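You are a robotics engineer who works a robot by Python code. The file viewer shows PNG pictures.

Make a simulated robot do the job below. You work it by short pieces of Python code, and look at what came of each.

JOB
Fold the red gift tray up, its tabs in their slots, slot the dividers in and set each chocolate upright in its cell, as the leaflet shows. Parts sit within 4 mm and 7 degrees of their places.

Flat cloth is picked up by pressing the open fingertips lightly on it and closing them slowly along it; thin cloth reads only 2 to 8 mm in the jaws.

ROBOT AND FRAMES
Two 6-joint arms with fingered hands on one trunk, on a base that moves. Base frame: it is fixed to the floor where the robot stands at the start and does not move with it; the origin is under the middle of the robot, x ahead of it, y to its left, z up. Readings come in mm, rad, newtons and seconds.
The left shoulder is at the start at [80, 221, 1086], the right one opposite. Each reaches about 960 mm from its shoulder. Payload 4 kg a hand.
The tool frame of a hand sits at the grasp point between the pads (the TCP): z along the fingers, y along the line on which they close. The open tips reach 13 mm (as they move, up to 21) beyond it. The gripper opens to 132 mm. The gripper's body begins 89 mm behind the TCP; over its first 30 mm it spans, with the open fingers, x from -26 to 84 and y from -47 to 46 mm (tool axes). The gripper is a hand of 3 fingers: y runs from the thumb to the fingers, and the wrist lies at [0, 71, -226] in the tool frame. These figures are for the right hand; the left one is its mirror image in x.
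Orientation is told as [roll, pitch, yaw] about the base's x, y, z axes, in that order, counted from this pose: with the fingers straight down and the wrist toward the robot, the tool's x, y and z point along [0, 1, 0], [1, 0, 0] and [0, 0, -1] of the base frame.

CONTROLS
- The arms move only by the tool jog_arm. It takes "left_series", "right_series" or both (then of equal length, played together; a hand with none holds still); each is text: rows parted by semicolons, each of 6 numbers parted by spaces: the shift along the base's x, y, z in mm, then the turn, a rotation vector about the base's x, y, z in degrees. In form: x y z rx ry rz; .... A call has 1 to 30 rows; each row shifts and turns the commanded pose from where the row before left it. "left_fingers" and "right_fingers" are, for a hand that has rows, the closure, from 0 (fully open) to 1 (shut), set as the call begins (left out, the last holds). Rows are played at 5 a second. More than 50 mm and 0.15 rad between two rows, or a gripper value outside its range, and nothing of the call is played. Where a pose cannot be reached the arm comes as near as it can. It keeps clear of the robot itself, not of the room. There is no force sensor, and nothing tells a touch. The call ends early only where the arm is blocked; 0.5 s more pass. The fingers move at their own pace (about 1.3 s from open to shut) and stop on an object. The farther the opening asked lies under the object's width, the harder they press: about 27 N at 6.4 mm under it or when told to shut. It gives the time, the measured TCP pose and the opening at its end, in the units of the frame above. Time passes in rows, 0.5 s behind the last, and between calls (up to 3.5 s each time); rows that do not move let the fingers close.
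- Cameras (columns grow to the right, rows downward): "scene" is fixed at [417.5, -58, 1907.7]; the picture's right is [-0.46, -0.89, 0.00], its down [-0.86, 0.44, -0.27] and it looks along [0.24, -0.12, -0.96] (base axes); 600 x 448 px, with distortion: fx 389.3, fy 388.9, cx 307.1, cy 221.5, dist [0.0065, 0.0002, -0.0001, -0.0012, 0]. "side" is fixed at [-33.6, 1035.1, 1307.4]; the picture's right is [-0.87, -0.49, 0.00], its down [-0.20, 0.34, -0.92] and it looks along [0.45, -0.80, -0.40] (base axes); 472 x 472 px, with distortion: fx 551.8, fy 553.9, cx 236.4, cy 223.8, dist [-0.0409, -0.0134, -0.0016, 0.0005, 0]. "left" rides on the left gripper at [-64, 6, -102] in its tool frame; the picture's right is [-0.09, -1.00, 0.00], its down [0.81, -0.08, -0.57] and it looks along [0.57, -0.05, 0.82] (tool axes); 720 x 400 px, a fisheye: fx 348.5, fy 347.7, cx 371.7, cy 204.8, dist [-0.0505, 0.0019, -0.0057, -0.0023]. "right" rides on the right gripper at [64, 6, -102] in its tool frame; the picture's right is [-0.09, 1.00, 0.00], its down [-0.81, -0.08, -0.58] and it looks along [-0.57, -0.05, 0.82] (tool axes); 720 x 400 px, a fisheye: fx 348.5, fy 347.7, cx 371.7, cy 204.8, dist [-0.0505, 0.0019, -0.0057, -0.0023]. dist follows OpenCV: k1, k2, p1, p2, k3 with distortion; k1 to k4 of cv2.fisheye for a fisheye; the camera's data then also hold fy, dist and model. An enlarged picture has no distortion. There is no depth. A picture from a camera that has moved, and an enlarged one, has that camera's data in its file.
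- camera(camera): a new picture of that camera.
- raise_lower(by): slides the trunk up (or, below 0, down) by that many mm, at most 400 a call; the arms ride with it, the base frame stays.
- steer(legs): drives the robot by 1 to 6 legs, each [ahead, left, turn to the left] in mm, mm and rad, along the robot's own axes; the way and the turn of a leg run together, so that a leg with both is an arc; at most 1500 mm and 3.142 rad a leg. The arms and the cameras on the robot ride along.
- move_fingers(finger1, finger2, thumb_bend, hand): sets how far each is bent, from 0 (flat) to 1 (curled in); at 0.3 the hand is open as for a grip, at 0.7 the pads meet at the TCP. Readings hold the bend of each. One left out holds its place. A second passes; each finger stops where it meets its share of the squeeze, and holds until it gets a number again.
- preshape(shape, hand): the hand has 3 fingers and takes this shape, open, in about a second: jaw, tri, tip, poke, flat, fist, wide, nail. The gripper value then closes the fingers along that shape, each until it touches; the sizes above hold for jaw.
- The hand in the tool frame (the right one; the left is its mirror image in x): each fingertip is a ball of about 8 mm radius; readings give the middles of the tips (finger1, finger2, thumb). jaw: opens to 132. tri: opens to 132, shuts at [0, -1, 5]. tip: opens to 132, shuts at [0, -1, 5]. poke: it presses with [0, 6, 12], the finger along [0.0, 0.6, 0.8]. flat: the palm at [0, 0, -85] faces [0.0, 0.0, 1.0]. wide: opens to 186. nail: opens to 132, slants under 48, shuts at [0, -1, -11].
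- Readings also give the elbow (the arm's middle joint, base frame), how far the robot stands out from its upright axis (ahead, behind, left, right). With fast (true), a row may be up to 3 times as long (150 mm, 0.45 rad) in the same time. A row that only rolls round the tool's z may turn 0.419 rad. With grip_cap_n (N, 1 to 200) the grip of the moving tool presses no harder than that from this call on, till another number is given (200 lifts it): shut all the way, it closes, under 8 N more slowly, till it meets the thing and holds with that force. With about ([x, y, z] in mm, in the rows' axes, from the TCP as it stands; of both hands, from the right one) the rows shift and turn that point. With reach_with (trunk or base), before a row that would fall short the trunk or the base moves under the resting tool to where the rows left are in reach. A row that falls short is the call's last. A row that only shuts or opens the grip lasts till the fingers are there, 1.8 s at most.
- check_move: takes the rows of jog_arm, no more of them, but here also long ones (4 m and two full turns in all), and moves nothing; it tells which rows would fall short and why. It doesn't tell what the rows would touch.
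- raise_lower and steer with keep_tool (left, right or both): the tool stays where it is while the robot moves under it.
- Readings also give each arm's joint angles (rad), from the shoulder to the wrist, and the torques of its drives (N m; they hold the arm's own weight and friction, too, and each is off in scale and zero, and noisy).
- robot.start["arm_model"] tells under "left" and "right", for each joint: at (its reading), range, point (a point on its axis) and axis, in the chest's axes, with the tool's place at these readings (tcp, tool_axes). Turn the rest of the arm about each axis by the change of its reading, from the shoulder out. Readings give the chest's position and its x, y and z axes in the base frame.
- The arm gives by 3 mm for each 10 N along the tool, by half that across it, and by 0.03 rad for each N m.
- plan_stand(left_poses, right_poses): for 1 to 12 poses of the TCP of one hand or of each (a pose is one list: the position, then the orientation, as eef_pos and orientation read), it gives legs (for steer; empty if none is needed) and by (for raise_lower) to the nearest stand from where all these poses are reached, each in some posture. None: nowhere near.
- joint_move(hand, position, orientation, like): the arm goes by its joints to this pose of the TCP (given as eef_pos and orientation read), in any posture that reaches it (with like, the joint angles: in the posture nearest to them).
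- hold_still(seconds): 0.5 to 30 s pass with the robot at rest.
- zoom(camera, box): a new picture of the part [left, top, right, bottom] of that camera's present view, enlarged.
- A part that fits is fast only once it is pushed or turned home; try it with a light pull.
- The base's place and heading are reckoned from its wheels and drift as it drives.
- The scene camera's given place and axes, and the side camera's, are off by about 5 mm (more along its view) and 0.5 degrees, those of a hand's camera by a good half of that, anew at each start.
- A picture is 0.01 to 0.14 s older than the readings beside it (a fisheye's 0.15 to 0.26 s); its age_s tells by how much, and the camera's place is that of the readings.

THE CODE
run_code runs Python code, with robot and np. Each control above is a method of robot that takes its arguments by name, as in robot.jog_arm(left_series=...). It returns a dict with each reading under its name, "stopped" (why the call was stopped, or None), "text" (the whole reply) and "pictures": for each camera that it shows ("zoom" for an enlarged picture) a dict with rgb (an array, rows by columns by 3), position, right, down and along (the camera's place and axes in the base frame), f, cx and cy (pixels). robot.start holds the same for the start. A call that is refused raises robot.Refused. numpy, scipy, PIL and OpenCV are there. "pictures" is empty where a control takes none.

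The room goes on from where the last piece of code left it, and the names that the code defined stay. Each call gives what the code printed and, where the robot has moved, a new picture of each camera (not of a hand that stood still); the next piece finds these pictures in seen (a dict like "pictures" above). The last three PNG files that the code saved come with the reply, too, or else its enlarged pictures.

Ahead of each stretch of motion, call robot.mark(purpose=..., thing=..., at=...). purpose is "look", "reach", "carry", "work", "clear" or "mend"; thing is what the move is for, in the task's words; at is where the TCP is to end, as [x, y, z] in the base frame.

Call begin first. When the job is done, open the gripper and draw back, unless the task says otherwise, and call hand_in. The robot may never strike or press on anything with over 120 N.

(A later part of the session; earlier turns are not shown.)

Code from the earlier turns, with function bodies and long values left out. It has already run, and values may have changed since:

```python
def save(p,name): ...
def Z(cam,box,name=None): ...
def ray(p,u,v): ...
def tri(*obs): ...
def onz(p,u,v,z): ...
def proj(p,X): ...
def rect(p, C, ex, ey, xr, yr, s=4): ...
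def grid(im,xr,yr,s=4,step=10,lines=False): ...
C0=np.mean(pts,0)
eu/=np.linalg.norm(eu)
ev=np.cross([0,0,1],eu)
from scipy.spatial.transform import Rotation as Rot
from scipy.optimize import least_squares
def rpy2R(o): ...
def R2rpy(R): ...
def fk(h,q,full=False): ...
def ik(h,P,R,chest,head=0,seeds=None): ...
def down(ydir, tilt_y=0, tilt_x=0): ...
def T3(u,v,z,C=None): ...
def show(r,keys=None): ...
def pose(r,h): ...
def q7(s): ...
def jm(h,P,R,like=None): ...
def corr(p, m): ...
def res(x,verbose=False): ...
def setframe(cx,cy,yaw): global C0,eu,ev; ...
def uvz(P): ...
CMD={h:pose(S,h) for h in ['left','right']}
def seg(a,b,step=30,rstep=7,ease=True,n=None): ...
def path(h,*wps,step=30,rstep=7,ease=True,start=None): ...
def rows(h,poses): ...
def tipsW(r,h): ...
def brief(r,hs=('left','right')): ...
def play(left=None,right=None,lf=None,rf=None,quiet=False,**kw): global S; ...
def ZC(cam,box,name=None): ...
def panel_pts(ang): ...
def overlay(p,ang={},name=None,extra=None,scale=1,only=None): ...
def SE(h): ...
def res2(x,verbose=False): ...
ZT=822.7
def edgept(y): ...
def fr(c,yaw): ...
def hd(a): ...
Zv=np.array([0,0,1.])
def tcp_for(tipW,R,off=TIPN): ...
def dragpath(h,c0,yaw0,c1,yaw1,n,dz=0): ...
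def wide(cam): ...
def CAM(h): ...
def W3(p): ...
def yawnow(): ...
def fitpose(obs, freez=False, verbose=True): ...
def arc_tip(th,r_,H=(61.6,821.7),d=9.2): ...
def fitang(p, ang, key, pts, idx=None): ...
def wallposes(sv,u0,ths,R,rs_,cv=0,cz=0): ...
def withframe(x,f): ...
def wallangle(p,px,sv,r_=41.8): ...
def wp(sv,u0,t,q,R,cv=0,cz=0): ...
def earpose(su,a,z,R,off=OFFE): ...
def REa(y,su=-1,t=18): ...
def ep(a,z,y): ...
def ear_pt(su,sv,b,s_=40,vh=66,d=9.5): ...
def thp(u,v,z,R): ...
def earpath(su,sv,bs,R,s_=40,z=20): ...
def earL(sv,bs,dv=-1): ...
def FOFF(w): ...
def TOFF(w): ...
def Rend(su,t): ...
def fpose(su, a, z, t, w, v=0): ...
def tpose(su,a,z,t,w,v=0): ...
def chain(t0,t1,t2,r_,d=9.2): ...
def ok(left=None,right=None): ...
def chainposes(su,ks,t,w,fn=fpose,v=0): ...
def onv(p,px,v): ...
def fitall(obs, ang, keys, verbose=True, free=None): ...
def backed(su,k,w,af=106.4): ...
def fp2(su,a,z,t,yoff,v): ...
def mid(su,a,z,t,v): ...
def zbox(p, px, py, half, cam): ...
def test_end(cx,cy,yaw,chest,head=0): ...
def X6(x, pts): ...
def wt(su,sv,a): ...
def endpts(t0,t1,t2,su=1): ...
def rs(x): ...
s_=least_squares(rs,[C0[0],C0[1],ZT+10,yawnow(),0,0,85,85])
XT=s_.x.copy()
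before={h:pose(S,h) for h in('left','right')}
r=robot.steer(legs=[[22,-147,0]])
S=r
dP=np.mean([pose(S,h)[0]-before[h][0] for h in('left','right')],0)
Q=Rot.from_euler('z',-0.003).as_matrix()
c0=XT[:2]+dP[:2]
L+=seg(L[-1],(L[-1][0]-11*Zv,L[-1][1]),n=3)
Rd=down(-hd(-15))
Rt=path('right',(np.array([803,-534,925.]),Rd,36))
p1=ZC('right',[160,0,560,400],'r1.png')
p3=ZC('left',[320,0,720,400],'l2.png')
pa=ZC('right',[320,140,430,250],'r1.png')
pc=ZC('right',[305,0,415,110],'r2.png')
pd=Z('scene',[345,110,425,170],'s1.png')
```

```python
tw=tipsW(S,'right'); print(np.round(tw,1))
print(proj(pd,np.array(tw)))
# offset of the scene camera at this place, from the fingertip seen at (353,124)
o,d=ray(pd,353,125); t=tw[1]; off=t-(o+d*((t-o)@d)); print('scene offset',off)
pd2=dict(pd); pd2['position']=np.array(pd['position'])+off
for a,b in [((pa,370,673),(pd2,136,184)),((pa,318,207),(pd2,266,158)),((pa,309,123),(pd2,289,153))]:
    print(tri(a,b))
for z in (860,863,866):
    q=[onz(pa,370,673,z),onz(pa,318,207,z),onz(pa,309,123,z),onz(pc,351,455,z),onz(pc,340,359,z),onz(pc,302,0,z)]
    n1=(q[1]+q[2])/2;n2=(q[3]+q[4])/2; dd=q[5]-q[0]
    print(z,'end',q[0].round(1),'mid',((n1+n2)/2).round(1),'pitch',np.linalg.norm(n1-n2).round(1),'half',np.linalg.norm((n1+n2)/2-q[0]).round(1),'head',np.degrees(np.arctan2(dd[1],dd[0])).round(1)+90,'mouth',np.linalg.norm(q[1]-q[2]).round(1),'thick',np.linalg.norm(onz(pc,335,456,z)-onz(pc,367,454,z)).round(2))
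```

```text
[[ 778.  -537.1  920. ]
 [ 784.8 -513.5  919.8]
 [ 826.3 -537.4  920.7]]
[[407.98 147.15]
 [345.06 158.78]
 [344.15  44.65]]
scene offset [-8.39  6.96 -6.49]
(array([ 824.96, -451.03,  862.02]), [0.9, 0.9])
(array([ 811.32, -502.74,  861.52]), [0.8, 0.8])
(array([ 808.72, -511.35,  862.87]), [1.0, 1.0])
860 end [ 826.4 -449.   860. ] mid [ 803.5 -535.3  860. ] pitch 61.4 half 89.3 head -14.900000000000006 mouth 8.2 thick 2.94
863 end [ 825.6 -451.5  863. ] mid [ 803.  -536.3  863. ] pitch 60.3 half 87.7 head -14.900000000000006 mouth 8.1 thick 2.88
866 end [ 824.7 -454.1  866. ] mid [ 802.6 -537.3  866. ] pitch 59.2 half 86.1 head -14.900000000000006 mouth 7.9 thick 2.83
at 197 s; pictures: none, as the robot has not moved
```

```python
Pr,Rr=CMD['right']
Pg=Pr+np.array([-0.7,-4.6,0]); Pg[2]=854.5
Rt=seg(CMD['right'],(Pg,Rr),n=5)
Pl,Rl=CMD['left']
L=[(Pl+6*eu,Rl)]*2+seg((Pl+6*eu,Rl),(Pl+6*eu+48*Zv,Rl),n=3)
L2=seg(L[-1],(T3(-165,-8,905),Rend(-1,18)),n=5)
ok(left=L+L2,right=Rt)
robot.mark(purpose='reach',thing='long divider',at=[float(x) for x in Pg])
play(left=L,lf=1-26/185,right=Rt)
p1=ZC('right',[260,50,460,250],'r1.png')
```

```text
left uvz [-96.1   0.9 893.2] err [-1.4  0.3  1.2] rerr [ 0.3 -0.  -0.2] w 28.3 tips [[-11.9, 21.0, 5.0], [12.1, 21.3, 5.1], [0.1, -22.3, 3.9]] 
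    tipsUVZ [[-117.3, 12.5, 888.3], [-117.2, -11.5, 888.1], [-73.8, 1.1, 889.2]] tq [0.35, 10.54, -0.11, 7.32, 0.17, 0.37, -0.02]
right uvz [ 481.4 -208.1  853.9] err [-2.2  1.9 -0.6] rerr [ 0.2 -0.1  0.4] w 30.7 tips [[12.0, 23.0, 4.8], [-12.5, 22.4, 5.1], [0.1, -23.8, 4.2]] 
    tipsUVZ [[471.6, -232.2, 849.0], [456.2, -213.1, 848.8], [499.5, -192.8, 849.7]] tq [0.66, 25.04, 0.95, 11.95, 0.27, 0.68, 0.12]
t 198.1 stopped None [] chest [198.2, 6.3, 1479.4]
at 198 s; pictures: scene, right, left, side, r1.png
```

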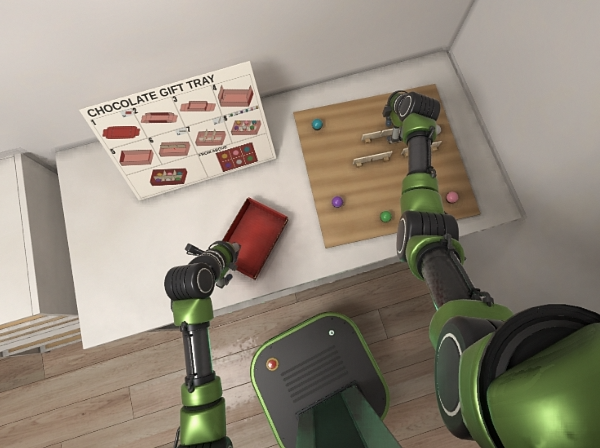

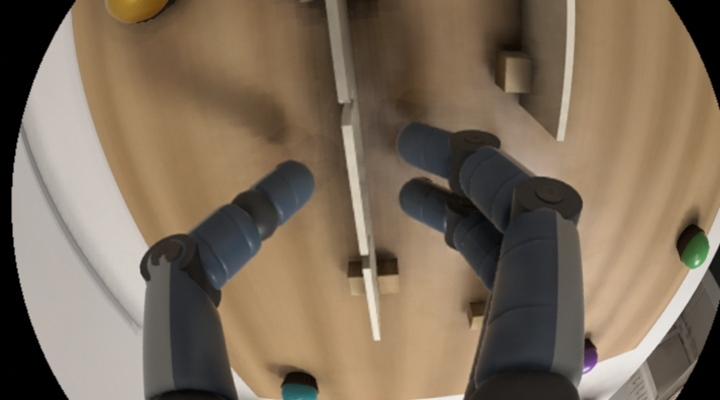

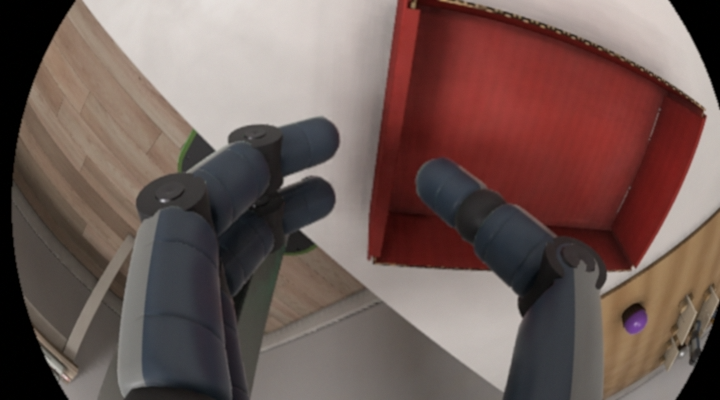

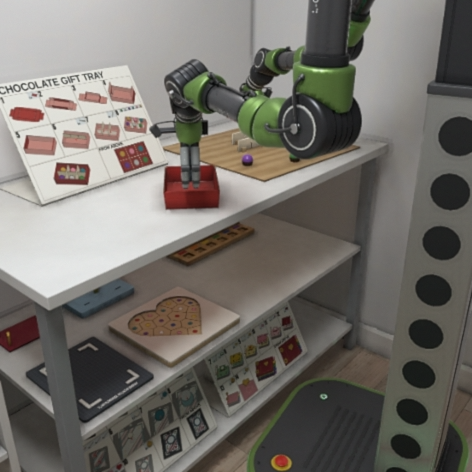

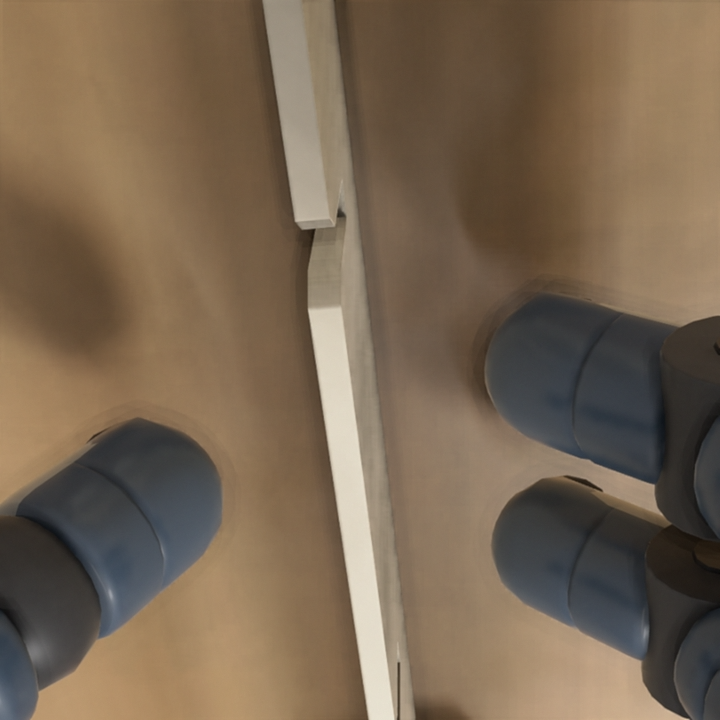

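```python
def intool(X,h='right',r=None):
    P,R=pose(S if r is None else r,h); return (np.atleast_2d(X)-P)@R
print(intool([onz(p1,312,222,862),onz(p1,324,307,862),onz(p1,378,718,862)]).round(1))
robot.mark(purpose='carry',thing='long divider',at=[697,-22,850])
play(right=[CMD['right']]*3,rf=1.0,left=L2[:3],grip_cap_n=12)
Pr,Rr=CMD['right']
Rt=[(Pr+z*Zv,Rr) for z in (5,14,28,46)]
play(right=Rt,left=L2[3:])
p1=ZC('right',[160,0,560,400],'r1.png')
p3=ZC('left',[280,0,640,360],'l2.png')
```

```text
[[ 34.8   0.6  -8.2]
 [ 26.9   0.5  -8.2]
 [-24.8  -0.2  -8. ]]
left uvz [-141.3   -4.5  902.1] err [-2.8  0.3  2. ] rerr [ 0.   0.3 -0.1] w 28.3 tips [[-11.9, 21.0, 5.0], [12.1, 21.3, 5.1], [0.1, -22.3, 3.9]] 
    tipsUVZ [[-161.0, 7.3, 893.1], [-161.2, -16.7, 893.1], [-118.7, -4.5, 902.6]] tq [-0.44, 5.26, -0.14, 7.75, 0.26, 0.46, -0.04]
right uvz [ 481.7 -207.7  854.2] err [-1.9  2.3 -0.3] rerr [ 0.2 -0.1  0.4] w 0.2 tips [[12.4, 10.9, 5.4], [-11.5, 9.2, 6.1], [-0.3, -8.1, 4.1]] 
    tipsUVZ [[481.4, -224.2, 848.7], [467.2, -204.9, 848.1], [487.6, -202.2, 850.1]] tq [0.53, 24.23, 1.16, 11.63, 0.23, 0.55, 0.07]
t 199.4 stopped None [] chest [198.2, 6.4, 1479.4]
left uvz [-166.1   -7.8  908. ] err [-1.1  0.2  3. ] rerr [-0.   0.  -0.3] w 28.3 tips [[-11.9, 21.0, 5.0], [12.1, 21.3, 5.1], [0.1, -22.3, 3.9]] 
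    tipsUVZ [[-184.5, 4.2, 896.7], [-184.9, -19.8, 896.6], [-143.7, -8.0, 911.2]] tq [-0.38, 1.7, -0.18, 8.24, 0.35, 0.3, -0.04]
right uvz [ 480.8 -209.2  901.2] err [-2.7  0.8  0.7] rerr [ 0.1 -0.2  0.4] w 0.8 tips [[12.3, 8.2, 5.5], [-12.3, 6.7, 4.8], [0.3, -7.6, 2.4]] 
    tipsUVZ [[482.6, -223.9, 895.6], [467.8, -204.2, 896.4], [486.8, -204.5, 898.8]] tq [0.71, 25.26, 1.04, 12.29, 0.19, 0.57, 0.13]
t 200.8 stopped None [] chest [197.6, 6.6, 1479.4]
at 201 s; pictures: scene, right, left, side, r1.png, l2.png
```

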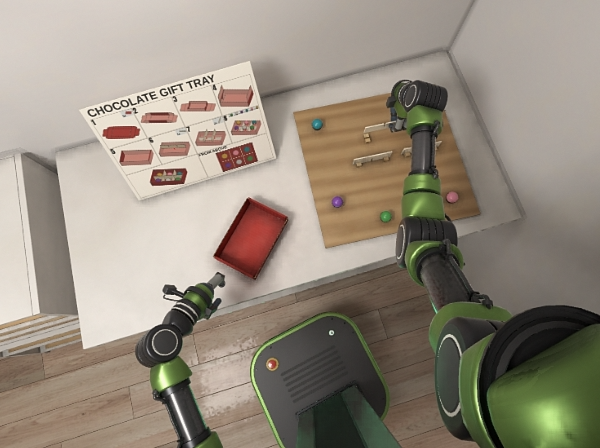

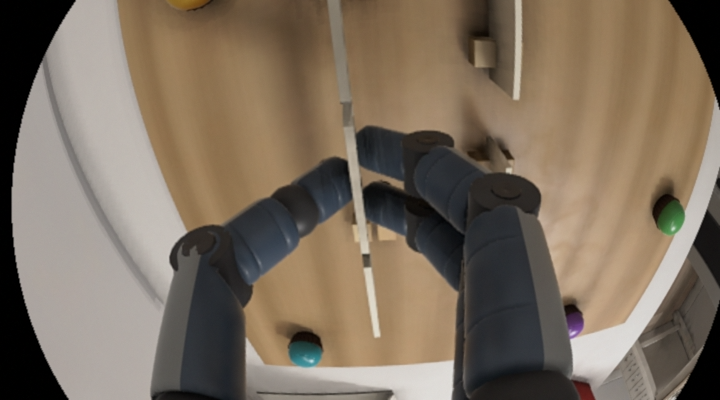

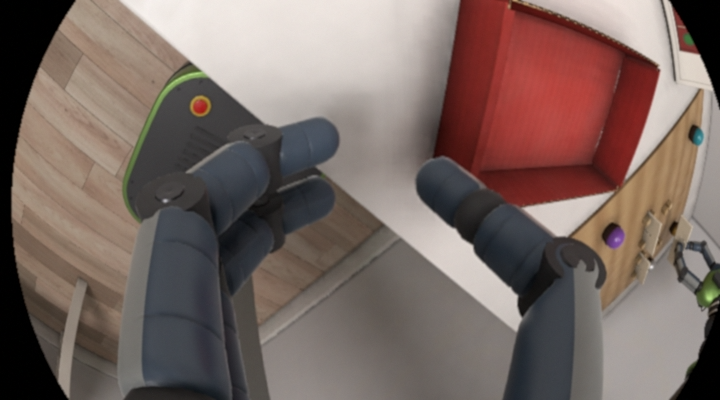

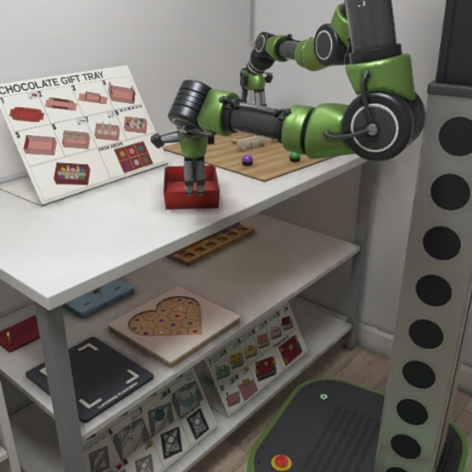

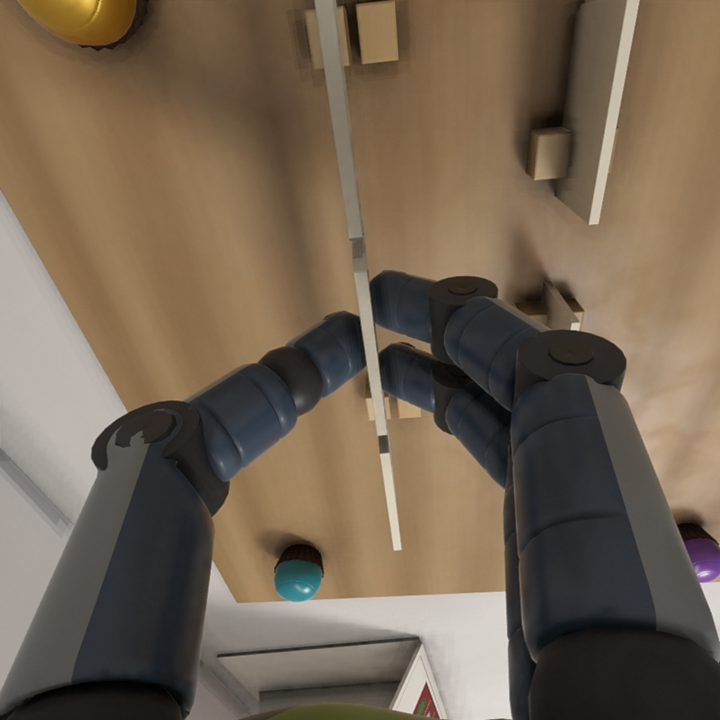

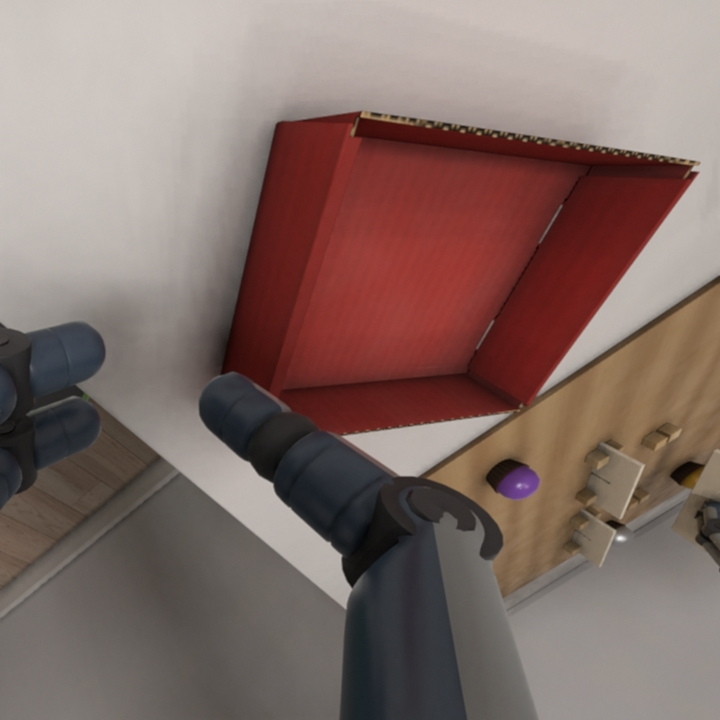

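```python
pe=Z('scene',[205,190,300,285],'s1.png')
def rs(x):
    B=[[-97.4,62.2,-1],wt(-1,1,x[6]),wt(1,1,x[6]),wt(1,-1,x[7]),[90.0,-60.6,0],[90.0,60.6,0],[89.8,42.5,0],[89.8,22.5,0],[89.8,-22.5,0],[89.8,-42.5,0],[-97.4,-62.2,-1]]
    b=[(277,122),(361,115),(699,164),(522,408),(468,372),(590,166),(562,203),(539,244),(495,319),(477,349),(222,375)]
    return np.r_[(proj(p3,X6(x,B))-np.array(b)).ravel(),x[4]*5,x[5]*5,(x[2]-ZT)*1]
s_=least_squares(rs,[C0[0],C0[1],ZT,yawnow(),0,0,85,85]); print(s_.x.round(1),s_.fun.round(1))
XT=s_.x.copy()
pa=ZC('right',[320,60,400,140],'r1.png'); pc=ZC('right',[335,240,425,345],'r2.png')
```

```text
[702.9 -31.8 817.8  34.8   1.5   0.2  85.5  85.1] [ 4.7 -2.5 -0.7 -1.6 -1.8  1.  -1.2 -1.  -3.5 -1.6 -2.5 -0.2  2.2  1.1  2.  -1.3  1.1 -1.5  1.7 -2.7 -2.4 13.2  7.3  0.8 -4.9]
at 201 s; pictures: s1.png, r1.png, r2.png
```

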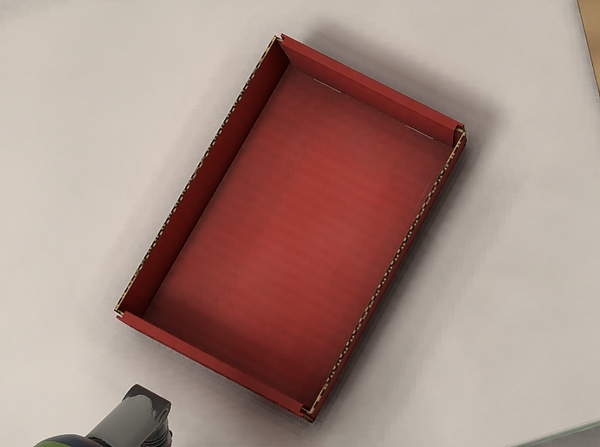

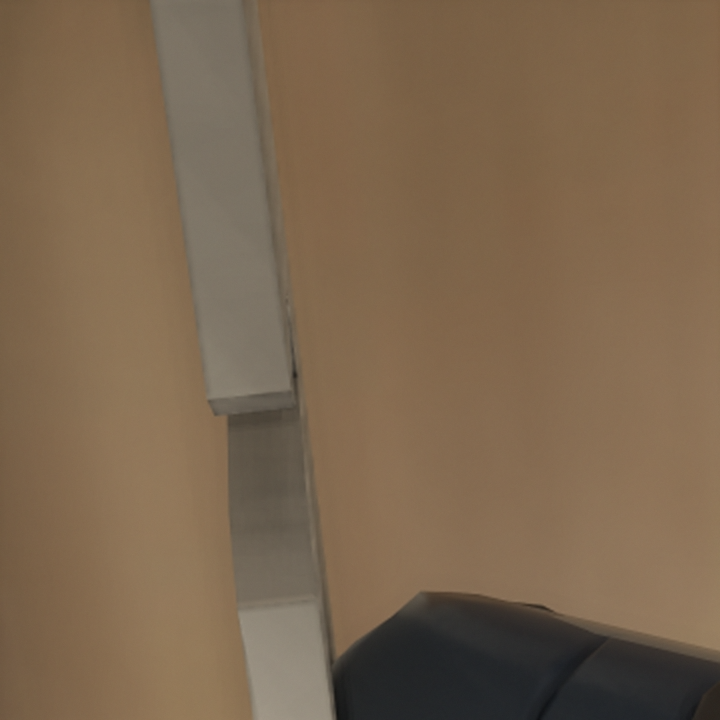

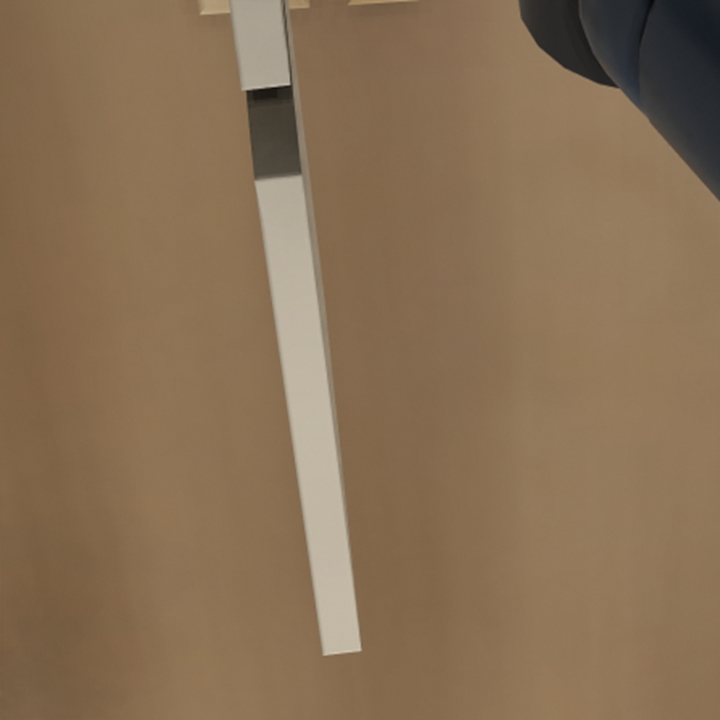

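```python
def rs(x):
    B=[[-97.4,62.2,-1],wt(-1,1,x[6]),wt(1,1,x[6]),wt(1,-1,x[7]),[90.0,-60.6,0],[90.0,60.6,0],[89.8,42.5,0],[89.8,22.5,0],[89.8,-22.5,0],[89.8,-42.5,0]]
    b=[(277,122),(361,115),(699,164),(522,408),(468,372),(590,166),(562,203),(539,244),(495,319),(477,349)]
    return np.r_[(proj(p3,X6(x,B))-np.array(b)).ravel(),x[4]*5,x[5]*5,(x[2]-ZT)*1]
s_=least_squares(rs,[C0[0],C0[1],ZT,yawnow(),0,0,85,85]); print(s_.x.round(1),s_.fun.round(1))
XT=s_.x.copy()
pe2=dict(pe); pe2['position']=np.array(pe['position'])+np.array([-8,7,-6.5])
q=[onz(pe2,*px,863.5) for px in [(277,38),(464,131),(310,413),(117,310)]]; print(np.round(q,1),np.mean(q,0), np.linalg.norm(q[0]-q[1]),np.linalg.norm(q[2]-q[3]),np.linalg.norm(q[0]-q[3]))
print(intool([onz(pa,250,396,908.7),onz(pa,277,601,908.7),onz(pc,266,88,908.7),onz(pc,278,178,908.7),onz(pc,342,653,908.7)]).round(1))
setframe(700,-27,35)
Rp=down(-ev,-5)
Pa=T3(0,0,903)
Rt=path('right',(np.array([790,-470,915.]),down(-hd(-8),-1),40),ease=False)
Rt+=seg(Rt[-1],(T3(0,0,915),Rp),n=11)+[(Pa,Rp)]
print([p.round(0).tolist() for p,_ in Rt])
ok(right=Rt)
```

```text
[699.5 -27.7 822.7  35.2   0.3  -0.1  85.6  86.1] [ 0.7 -0.2  0.2  0.7  0.8 -0.4  0.8  0.7 -4.2  0.7 -3.2 -1.2  1.4  0.9  1.2 -0.8  0.3  0.1  1.  -0.7  1.3 -0.3  0. ]
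[[ 801.   -65.3  863.5]
 [ 697.9 -138.9  863.5]
 [ 589.4   12.8  863.5]
 [ 693.7   86.1  863.5]] [695.48 -26.34 863.5 ] 126.69789172505645 127.49436780276768 185.5898096378457
[[ 33.7   0.7  -7.6]
 [ 25.8   0.6  -7.6]
 [-26.9   0.2  -7.4]
 [-34.8   0.1  -7.4]
 [-87.3  -0.3  -7.2]]
[[796.0, -504.0, 908.0], [790.0, -470.0, 915.0], [785.0, -445.0, 915.0], [778.0, -410.0, 915.0], [770.0, -369.0, 915.0], [760.0, -323.0, 915.0], [750.0, -274.0, 915.0], [740.0, -223.0, 915.0], [730.0, -174.0, 915.0], [720.0, -128.0, 915.0], [712.0, -87.0, 915.0], [705.0, -52.0, 915.0], [700.0, -27.0, 915.0], [700.0, -27.0, 903.0]]
at 201 s; pictures: scene, side
```

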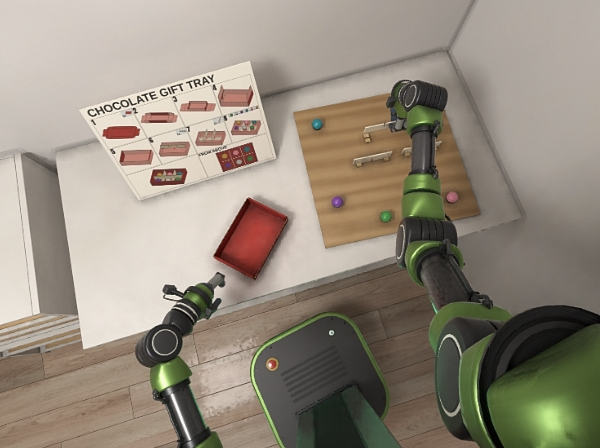

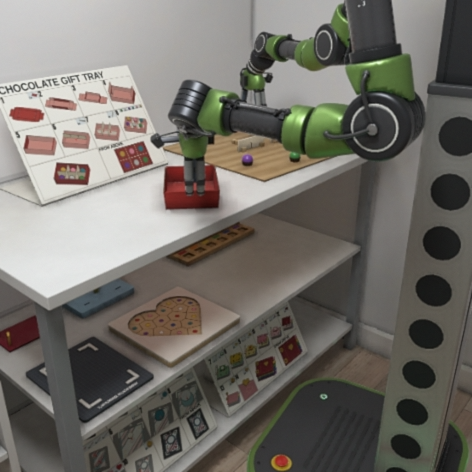

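```python
robot.mark(purpose='carry',thing='long divider',at=[699,-27,850])
play(right=Rt)
p1=ZC('right',[160,0,560,400],'r1.png')
p3=ZC('left',[400,0,700,300],'l2.png')
```

```text
Traceback (most recent call last):
  File "code124", line 3, in <module>
    play(right=Rt)
    ~~~~^^^^^^^^^^
  File "code19", line 49, in play
    r=robot.jog_arm(**a); S=r; LOG.append((a,{k:v for k,v in r.items() if k!='pictures'}))
Refused: row 7 steps farther than a row can; nothing moved
at 201 s; pictures: scene, side
```

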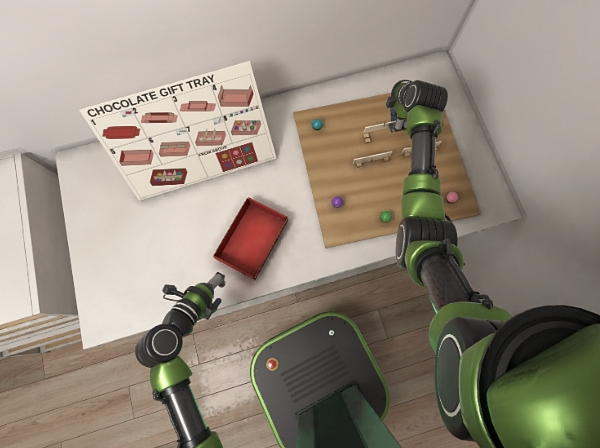

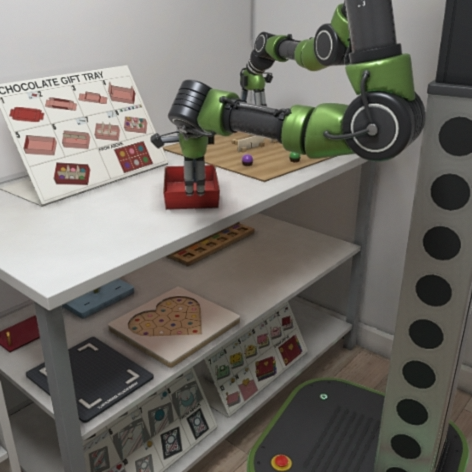

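```python
def flow(h,pts,R1,rspan=(0,1),vmax=44,wmax=7.8,round_=25,start=None,v0=0.35,v1=0.3):
    # polyline with rounded corners, eased; the turn runs over the share rspan of the way
    P0,Ra=CMD[h] if start is None else start
    W=[np.array(P0,float)]+[np.array(p,float) for p in pts]; D=[W[0]]
    for i in range(1,len(W)-1):
        a,b,c=W[i-1],W[i],W[i+1]; la,lc=np.linalg.norm(b-a),np.linalg.norm(c-b)
        ra=min(round_,la*0.5); rc=min(round_*2,lc*0.5) if lc>la else min(round_,lc*0.5)
        if la>lc: ra=min(round_*2,la*0.5)
        p,q=b+(a-b)*ra/la,b+(c-b)*rc/lc
        D+=[(1-t)**2*p+2*t*(1-t)*b+t*t*q for t in np.linspace(0,1,15)]
    D.append(W[-1]); D=np.array(D); s=np.r_[0,np.cumsum(np.linalg.norm(np.diff(D,axis=0),axis=1))]
    rv=Rot.from_matrix(R1@Ra.T).as_rotvec()
    for n in range(2,60):
        t=(np.arange(n)+.5)/n; sp=np.minimum(1,np.minimum(v0+(1-v0)*t*n/2.5,v1+(1-v1)*(1-t)*n/3.0)); k=np.cumsum(sp)/sp.sum()
        Ps=np.stack([np.interp(k*s[-1],s,D[:,j]) for j in range(3)],1)
        kr=np.clip((k-rspan[0])/(rspan[1]-rspan[0]),0,1)
        if np.linalg.norm(np.diff(np.r_[[P0],Ps],axis=0),axis=1).max()<=vmax and np.degrees(np.linalg.norm(rv))*np.diff(np.r_[0,kr]).max()<=wmax: break
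    return [(P,Rot.from_rotvec(rv*q).as_matrix()@Ra) for P,q in zip(Ps,kr)]
setframe(699,-27,35.1)
Rp=down(-ev,-5)
Rt=flow('right',[[795,-490,916],T3(20,0,918),T3(0.5,0,904)],Rp,(0,0.93))
print([p.round(0).tolist() for p,_ in Rt])
ok(right=Rt)
play(right=Rt)
p1=ZC('right',[160,0,560,400],'r1.png')
p3=ZC('left',[400,0,700,300],'l2.png')
```

```text
[[799.0, -519.0, 907.0], [794.0, -488.0, 914.0], [787.0, -446.0, 916.0], [779.0, -403.0, 916.0], [770.0, -360.0, 917.0], [762.0, -318.0, 917.0], [754.0, -275.0, 917.0], [746.0, -233.0, 917.0], [738.0, -190.0, 917.0], [730.0, -147.0, 918.0], [722.0, -105.0, 918.0], [715.0, -67.0, 917.0], [707.0, -40.0, 914.0], [699.0, -27.0, 904.0]]
right uvz [ -3.1   1.5 903.3] err [-3.6  1.5 -0.7] rerr [-0.1  0.3 -0. ] w 0.7 tips [[12.3, 6.4, 4.2], [-12.3, 6.7, 4.8], [1.0, -7.6, 3.8]] 
    tipsUVZ [[9.2, -5.2, 899.7], [-15.4, -5.6, 899.2], [-2.1, 8.8, 898.8]] tq [0.24, 15.27, 1.39, 12.54, 0.24, 0.67, 0.14]
t 204.1 stopped None [] chest [197.5, 7.5, 1479.9]
at 204 s; pictures: scene, right, side, r1.png, l2.png
```

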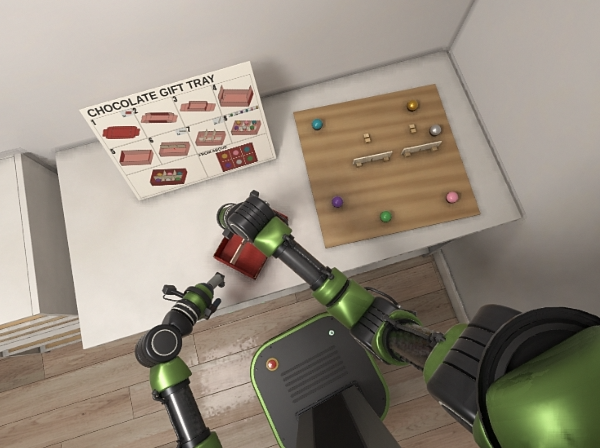

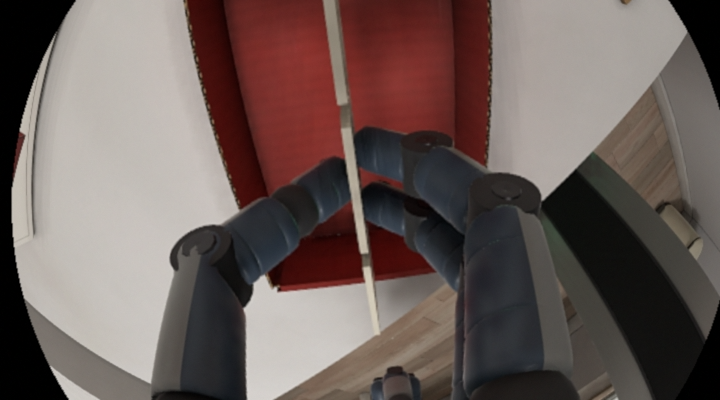

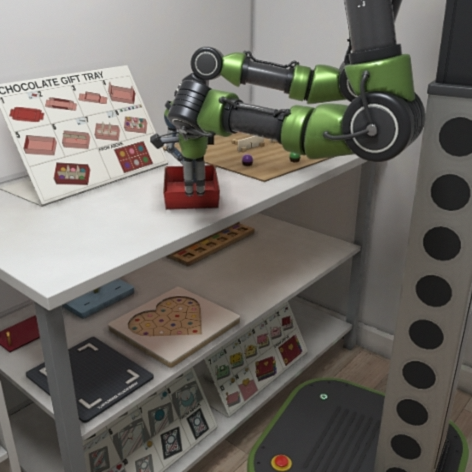

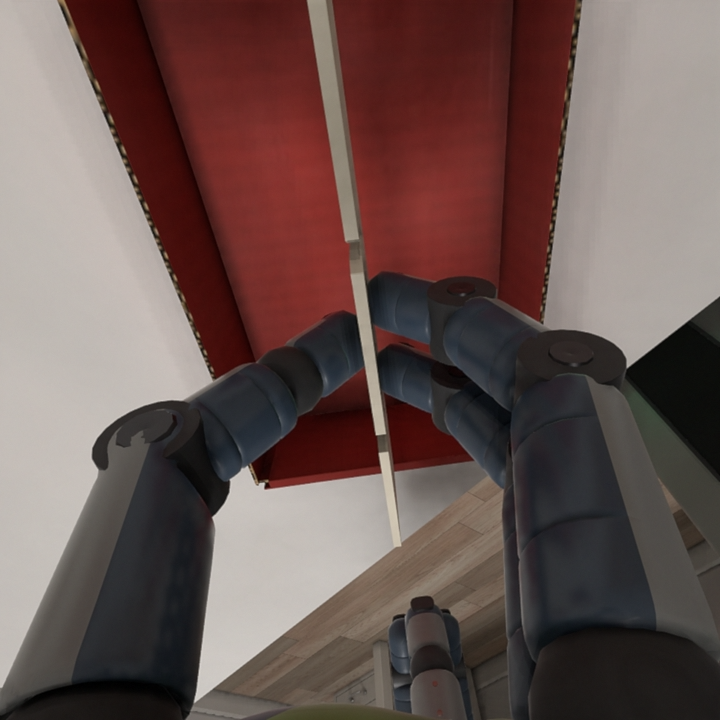

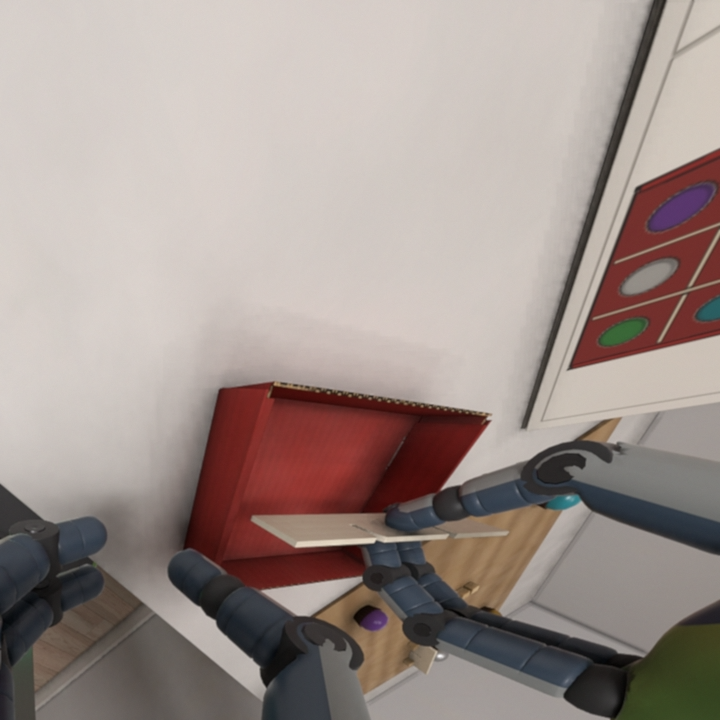

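```python
pL=ZC('left',[430,20,660,250],'l1.png')
pR=ZC('right',[255,200,435,380],'r2.png')
pS=Z('scene',[210,225,280,285],'s1.png')
```

```text
at 204 s; pictures: l1.png, r2.png, s1.png
```

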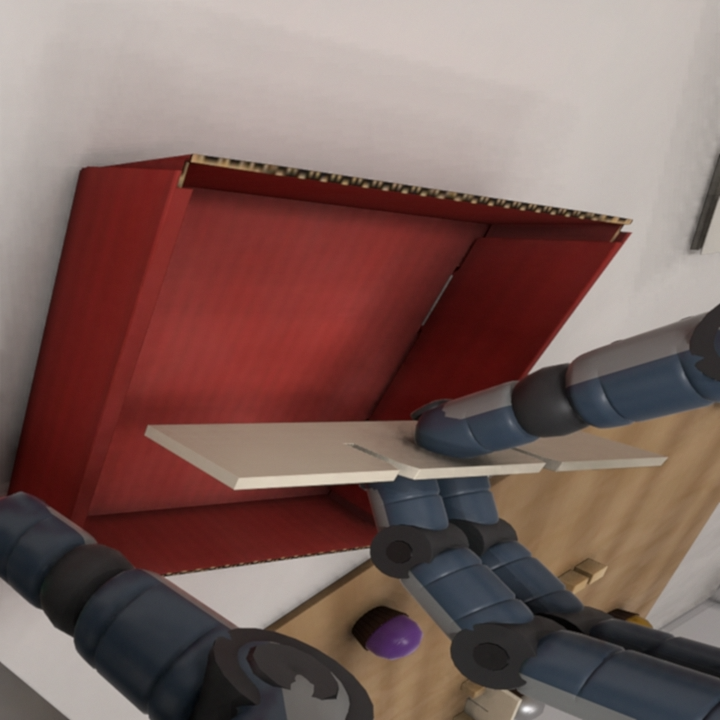

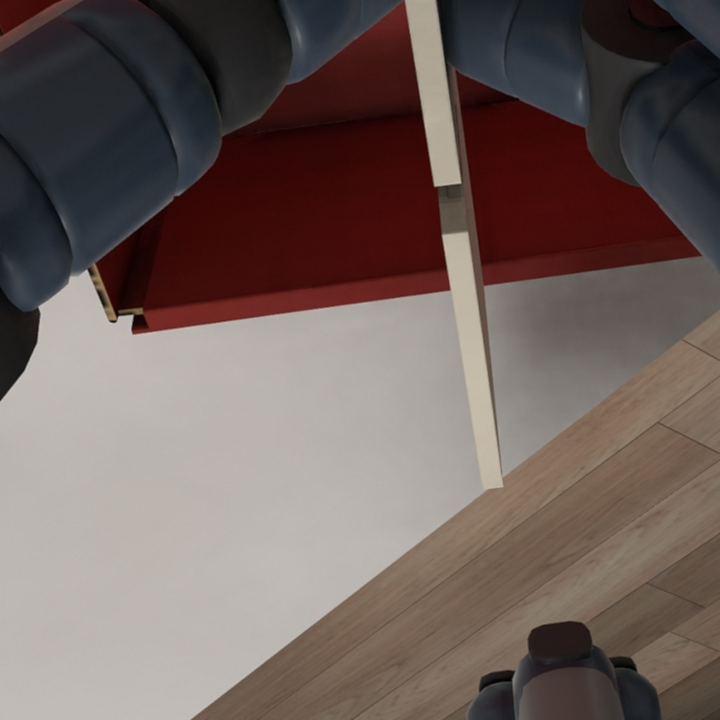

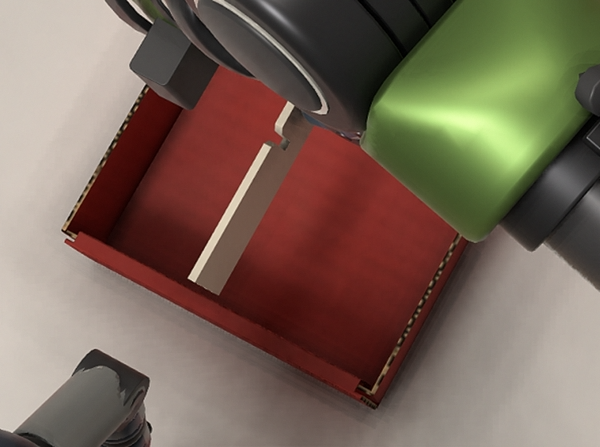

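```python
def shiftcam(p,d):
    q=dict(p); q['position']=np.array(p['position'],float)+d[:3]
    Q=Rot.from_rotvec(d[3:6],degrees=True).as_matrix()
    for k in('right','down','along'): q[k]=Q@np.array(p[k],float)
    return q
def bundle(obs,par,prior,camsig={'right':(1.0,.2),'left':(3,.4),'scene':(10,.3)},show=True):
    # obs: list of (camname,pic,[(fn(par)->3D point or pair of points (line), px, py)]) ; par: dict name->init; prior: name->sigma
    keys=list(par); cams=sorted({c for c,_,_ in obs})
    def un(x): return dict(zip(keys,x[:len(keys)])),{c:x[len(keys)+6*i:len(keys)+6*i+6] for i,c in enumerate(cams)}
    def rs(x,raw=False):
        a,cd=un(x); o=[]
        for c,p,L in obs:
            q=shiftcam(p,cd[c]); oo=[]
            for fn,px,py in L:
                X=np.atleast_2d(fn(a)); uv=proj(q,X); mmpp=np.linalg.norm(X.mean(0)-q['position'])/q['f']
                sg=np.hypot(1.2*mmpp,0.3)
                if len(X)==1: e=(uv[0]-[px,py])*mmpp
                else:
                    d=uv[1]-uv[0]; d/=np.linalg.norm(d); e=np.array([(d[0]*(py-uv[0,1])-d[1]*(px-uv[0,0]))*mmpp])
                oo+=list(e if raw else e/sg)
            o.append(np.array(oo))
        if raw: return o
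        o.append(np.array([(a[k]-par[k])/prior[k] for k in prior]))
        for c in cams: s=camsig[c.rstrip('0123456789')]; o.append(cd[c]/np.repeat(s,3))
        return np.concatenate(o)
    s=least_squares(rs,np.r_[[par[k] for k in keys],np.zeros(6*len(cams))],loss='soft_l1',f_scale=2)
    a,cd=un(s.x)
    try: sd=np.sqrt(np.diag(np.linalg.inv(s.jac.T@s.jac)))
    except Exception: sd=np.zeros(len(s.x))
    if show:
        print({k:'%.1f±%.1f'%(a[k],sd[i]) for i,k in enumerate(keys)})
        for (c,_,_),e in zip(obs,rs(s.x,True)): print(c,cd[c].round(1),'res mm',e.round(1))
    return a,cd
def TW(a,pts): return X6([a['cx'],a['cy'],ZT,a['yaw'],0,0],pts)
def tp(*pts): return lambda a: TW(a,np.array(pts,float))
def wtop(su,sv,off=0): return lambda a: TW(a,np.array(wt(su,sv,a['F' if sv>0 else 'N']))+[0,sv*off,0])
def wline(sv): return lambda a: TW(a,np.array([wt(-.5,sv,a['F' if sv>0 else 'N']),wt(1,sv,a['F' if sv>0 else 'N'])]))
def DV(a,n,pts):
    # divider n: local (s along its length, t across, d below its top edge); pose in the tray: u,v,top height,yaw,pitch(+s end up),lean(top toward +t)
    pts=np.atleast_2d(np.array(pts,float)); loc=np.stack([pts[:,0],pts[:,1],-pts[:,2]],1)
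    M=Rot.from_euler('z',a[n+'yaw'],degrees=True).as_matrix()@Rot.from_euler('y',-a[n+'pitch'],degrees=True).as_matrix()@Rot.from_euler('x',-a[n+'lean'],degrees=True).as_matrix()
    return TW(a,loc@M.T+[a[n+'u'],a[n+'v'],a[n+'h']])
def lp(s,t,d):
    return lambda a: DV(a,'l',[[s*a['hl'] if abs(s)==1 else s,t,d*a['H']]])
def lline(t,d): return lambda a: DV(a,'l',[[-30,t,d*a['H']],[80,t,d*a['H']]])
par=dict(cx=699,cy=-27,yaw=35.1,F=85.5,N=85.5,lu=-3,lv=1,lh=88,lyaw=0,lpitch=0,llean=0,hl=88,H=35)
obs=[('left',pL,[(tp([-97.4,62.2,-1]),81,168),(wtop(-1,1,1),191,156),(wtop(1,1),632,221),(tp([97.4,62.2,42.4]),631,234),(tp([90.3,-60.6,0]),328,494),(tp([89.8,42.5,0]),450,276),(tp([89.8,22.5,0]),423,326),
        (lp(-1,0,1),147,430),(lp(-1,0,0),236,485),(lp(1,0,0),664,461),(lp(-34.3,0,0),394,476),(lp(26.3,0,0),543,466)]),
     ('right',pR,[(lp(-1,0,0),493,488),(lp(-34.3,0,0),455,232),(lp(-26.3,0,0),448,185),(tp([-97.4,62.2,42.4]),133,333),(wtop(-1,1),112,321),(tp([-90.3,30,0],[-90.3,-30,0]),340,122),(tp([-97.4,30,42.9],[-97.4,-30,42.9]),660,262)]),
     ('right',p1,[(lline(0,0),320,0),(lp(34.3,0,0),352,240),(lp(26.3,0,0),357,257),(lline(-1.5,1),336,0),(wline(1),62,0),(wline(1),212,378),(wline(-1),579,0),(wline(-1),543,322),(tp([-40,60.6,0],[60,60.6,0]),145,0),(tp([-40,60.6,0],[60,60.6,0]),255,355),(tp([-40,-60.6,0],[60,-60.6,0]),513,0),(tp([-40,-60.6,0],[60,-60.6,0]),499,290)]),
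     ('scene',pS,[(wtop(-1,1),64,231),(wtop(-1,-1),375,394),(tp([-97.4,62.2,42.4]),65,242),(lp(-1,0,0),192,280),(lp(-1,-1.5,1),219,295),(lp(-34.3,0,0),267,144),(wline(1),145,88),(wline(-1),460,236)])]
A,cd=bundle(obs,par,dict(hl=3,H=2,cx=10,cy=10))
```

```text
{'cx': '699.4±1.1', 'cy': '-26.7±1.2', 'yaw': '35.3±0.2', 'F': '84.6±0.4', 'N': '85.3±0.7', 'lu': '-2.4±0.5', 'lv': '2.5±0.3', 'lh': '90.6±0.3', 'lyaw': '-0.2±0.1', 'lpitch': '2.4±0.2', 'llean': '1.9±0.5', 'hl': '88.0±0.4', 'H': '35.7±0.7'}
left [-0.4 -0.6  1.1  0.3 -0.  -0. ] res mm [-0.1  1.2  0.4 -0.2 -1.  -0.2  1.9 -0.4 -3.1  0.3  1.2 -0.5 -0.7  0.1 -0.2  0.5 -0.  -0.5  0.1 -0.1  0.4 -0.4 -0.6  0.6]
right [ 0.1  0.   1.5 -0.4 -0.1  0.1] res mm [-0.1  0.1  0.1  0.1  0.1 -0.2  0.1  0.2 -0.1 -0.8  0.3 -0.3]
right [ 0.1  0.   1.5 -0.4 -0.1  0.1] res mm [ 0.2  0.3 -0.6  0.2  3.4  0.4  0.  -0.8 -0.3  0.3  2.9  0.3 -0.7 -0.4]
scene [-4.   3.2  3.6  0.2  0.1 -0.2] res mm [-0.5  0.1 -0.4  0.1 -0.   0.  -0.  -0.3  0.2 -0.1  0.3 -0.1 -0.4 -0.2]
at 204 s; pictures: none, as the robot has not moved
```

```python
def Dframe(a,n):
    X=DV(a,n,[[0,0,0],[1.001,0,0],[0,1,0],[0,0,-1]]); M=(X[1:]-X[0]).T; M/=np.linalg.norm(M,axis=0); return X[0],M
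def aim(a,n,h='right',base=None,**tg):
    b=dict(a); b.update({n+k:v for k,v in tg.items()})
    (P0,M0),(P1,M1)=Dframe(a,n),Dframe(b,n); P,R=CMD[h] if base is None else base; Q=M1@M0.T
    return P1+Q@(P-P0),Q@R
setframe(A['cx'],A['cy'],A['yaw'])
t1=aim(A,'l',u=0,v=0,h=82,yaw=0,pitch=0,lean=0) if False else None
def aim(a,n,base=None,**tg):
    b=dict(a); b.update({n+k:v for k,v in tg.items()})
    (P0,M0),(P1,M1)=Dframe(a,n),Dframe(b,n); P,R=CMD['right'] if base is None else base; Q=M1@M0.T
    return P1+Q@(P-P0),Q@R
Rt=[aim(A,'l',u=0,v=0,h=hh,yaw=0,pitch=0,lean=0) for hh in (87,82,74,62,50,42,39)]
print([uvz(p).round(1).tolist() for p,_ in Rt])
ok(right=Rt)
play(right=Rt)
p1=ZC('right',[160,0,560,400],'r1.png')
pL=ZC('left',[430,20,660,250],'l1.png')
pR=ZC('right',[255,200,435,380],'r2.png')
```

```text
[[2.5, -2.7, 900.2], [2.5, -2.7, 895.2], [2.5, -2.7, 887.2], [2.5, -2.7, 875.2], [2.5, -2.7, 863.2], [2.5, -2.7, 855.2], [2.5, -2.7, 852.2]]
right uvz [  0.2   0.4 851.1] err [-2.4  3.1 -1.1] rerr [0.1 0.3 0.3] w 0.7 tips [[12.3, 6.4, 4.2], [-12.3, 6.7, 4.8], [1.0, -7.6, 3.8]] 
    tipsUVZ [[12.3, -6.1, 846.7], [-12.3, -6.6, 847.3], [0.9, 7.8, 846.8]] tq [0.37, 14.49, 1.03, 12.73, 0.15, 0.69, 0.11]
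t 206.1 stopped None [] chest [197.6, 7.5, 1479.9]
at 206 s; pictures: scene, right, side, r1.png, l1.png, r2.png
```

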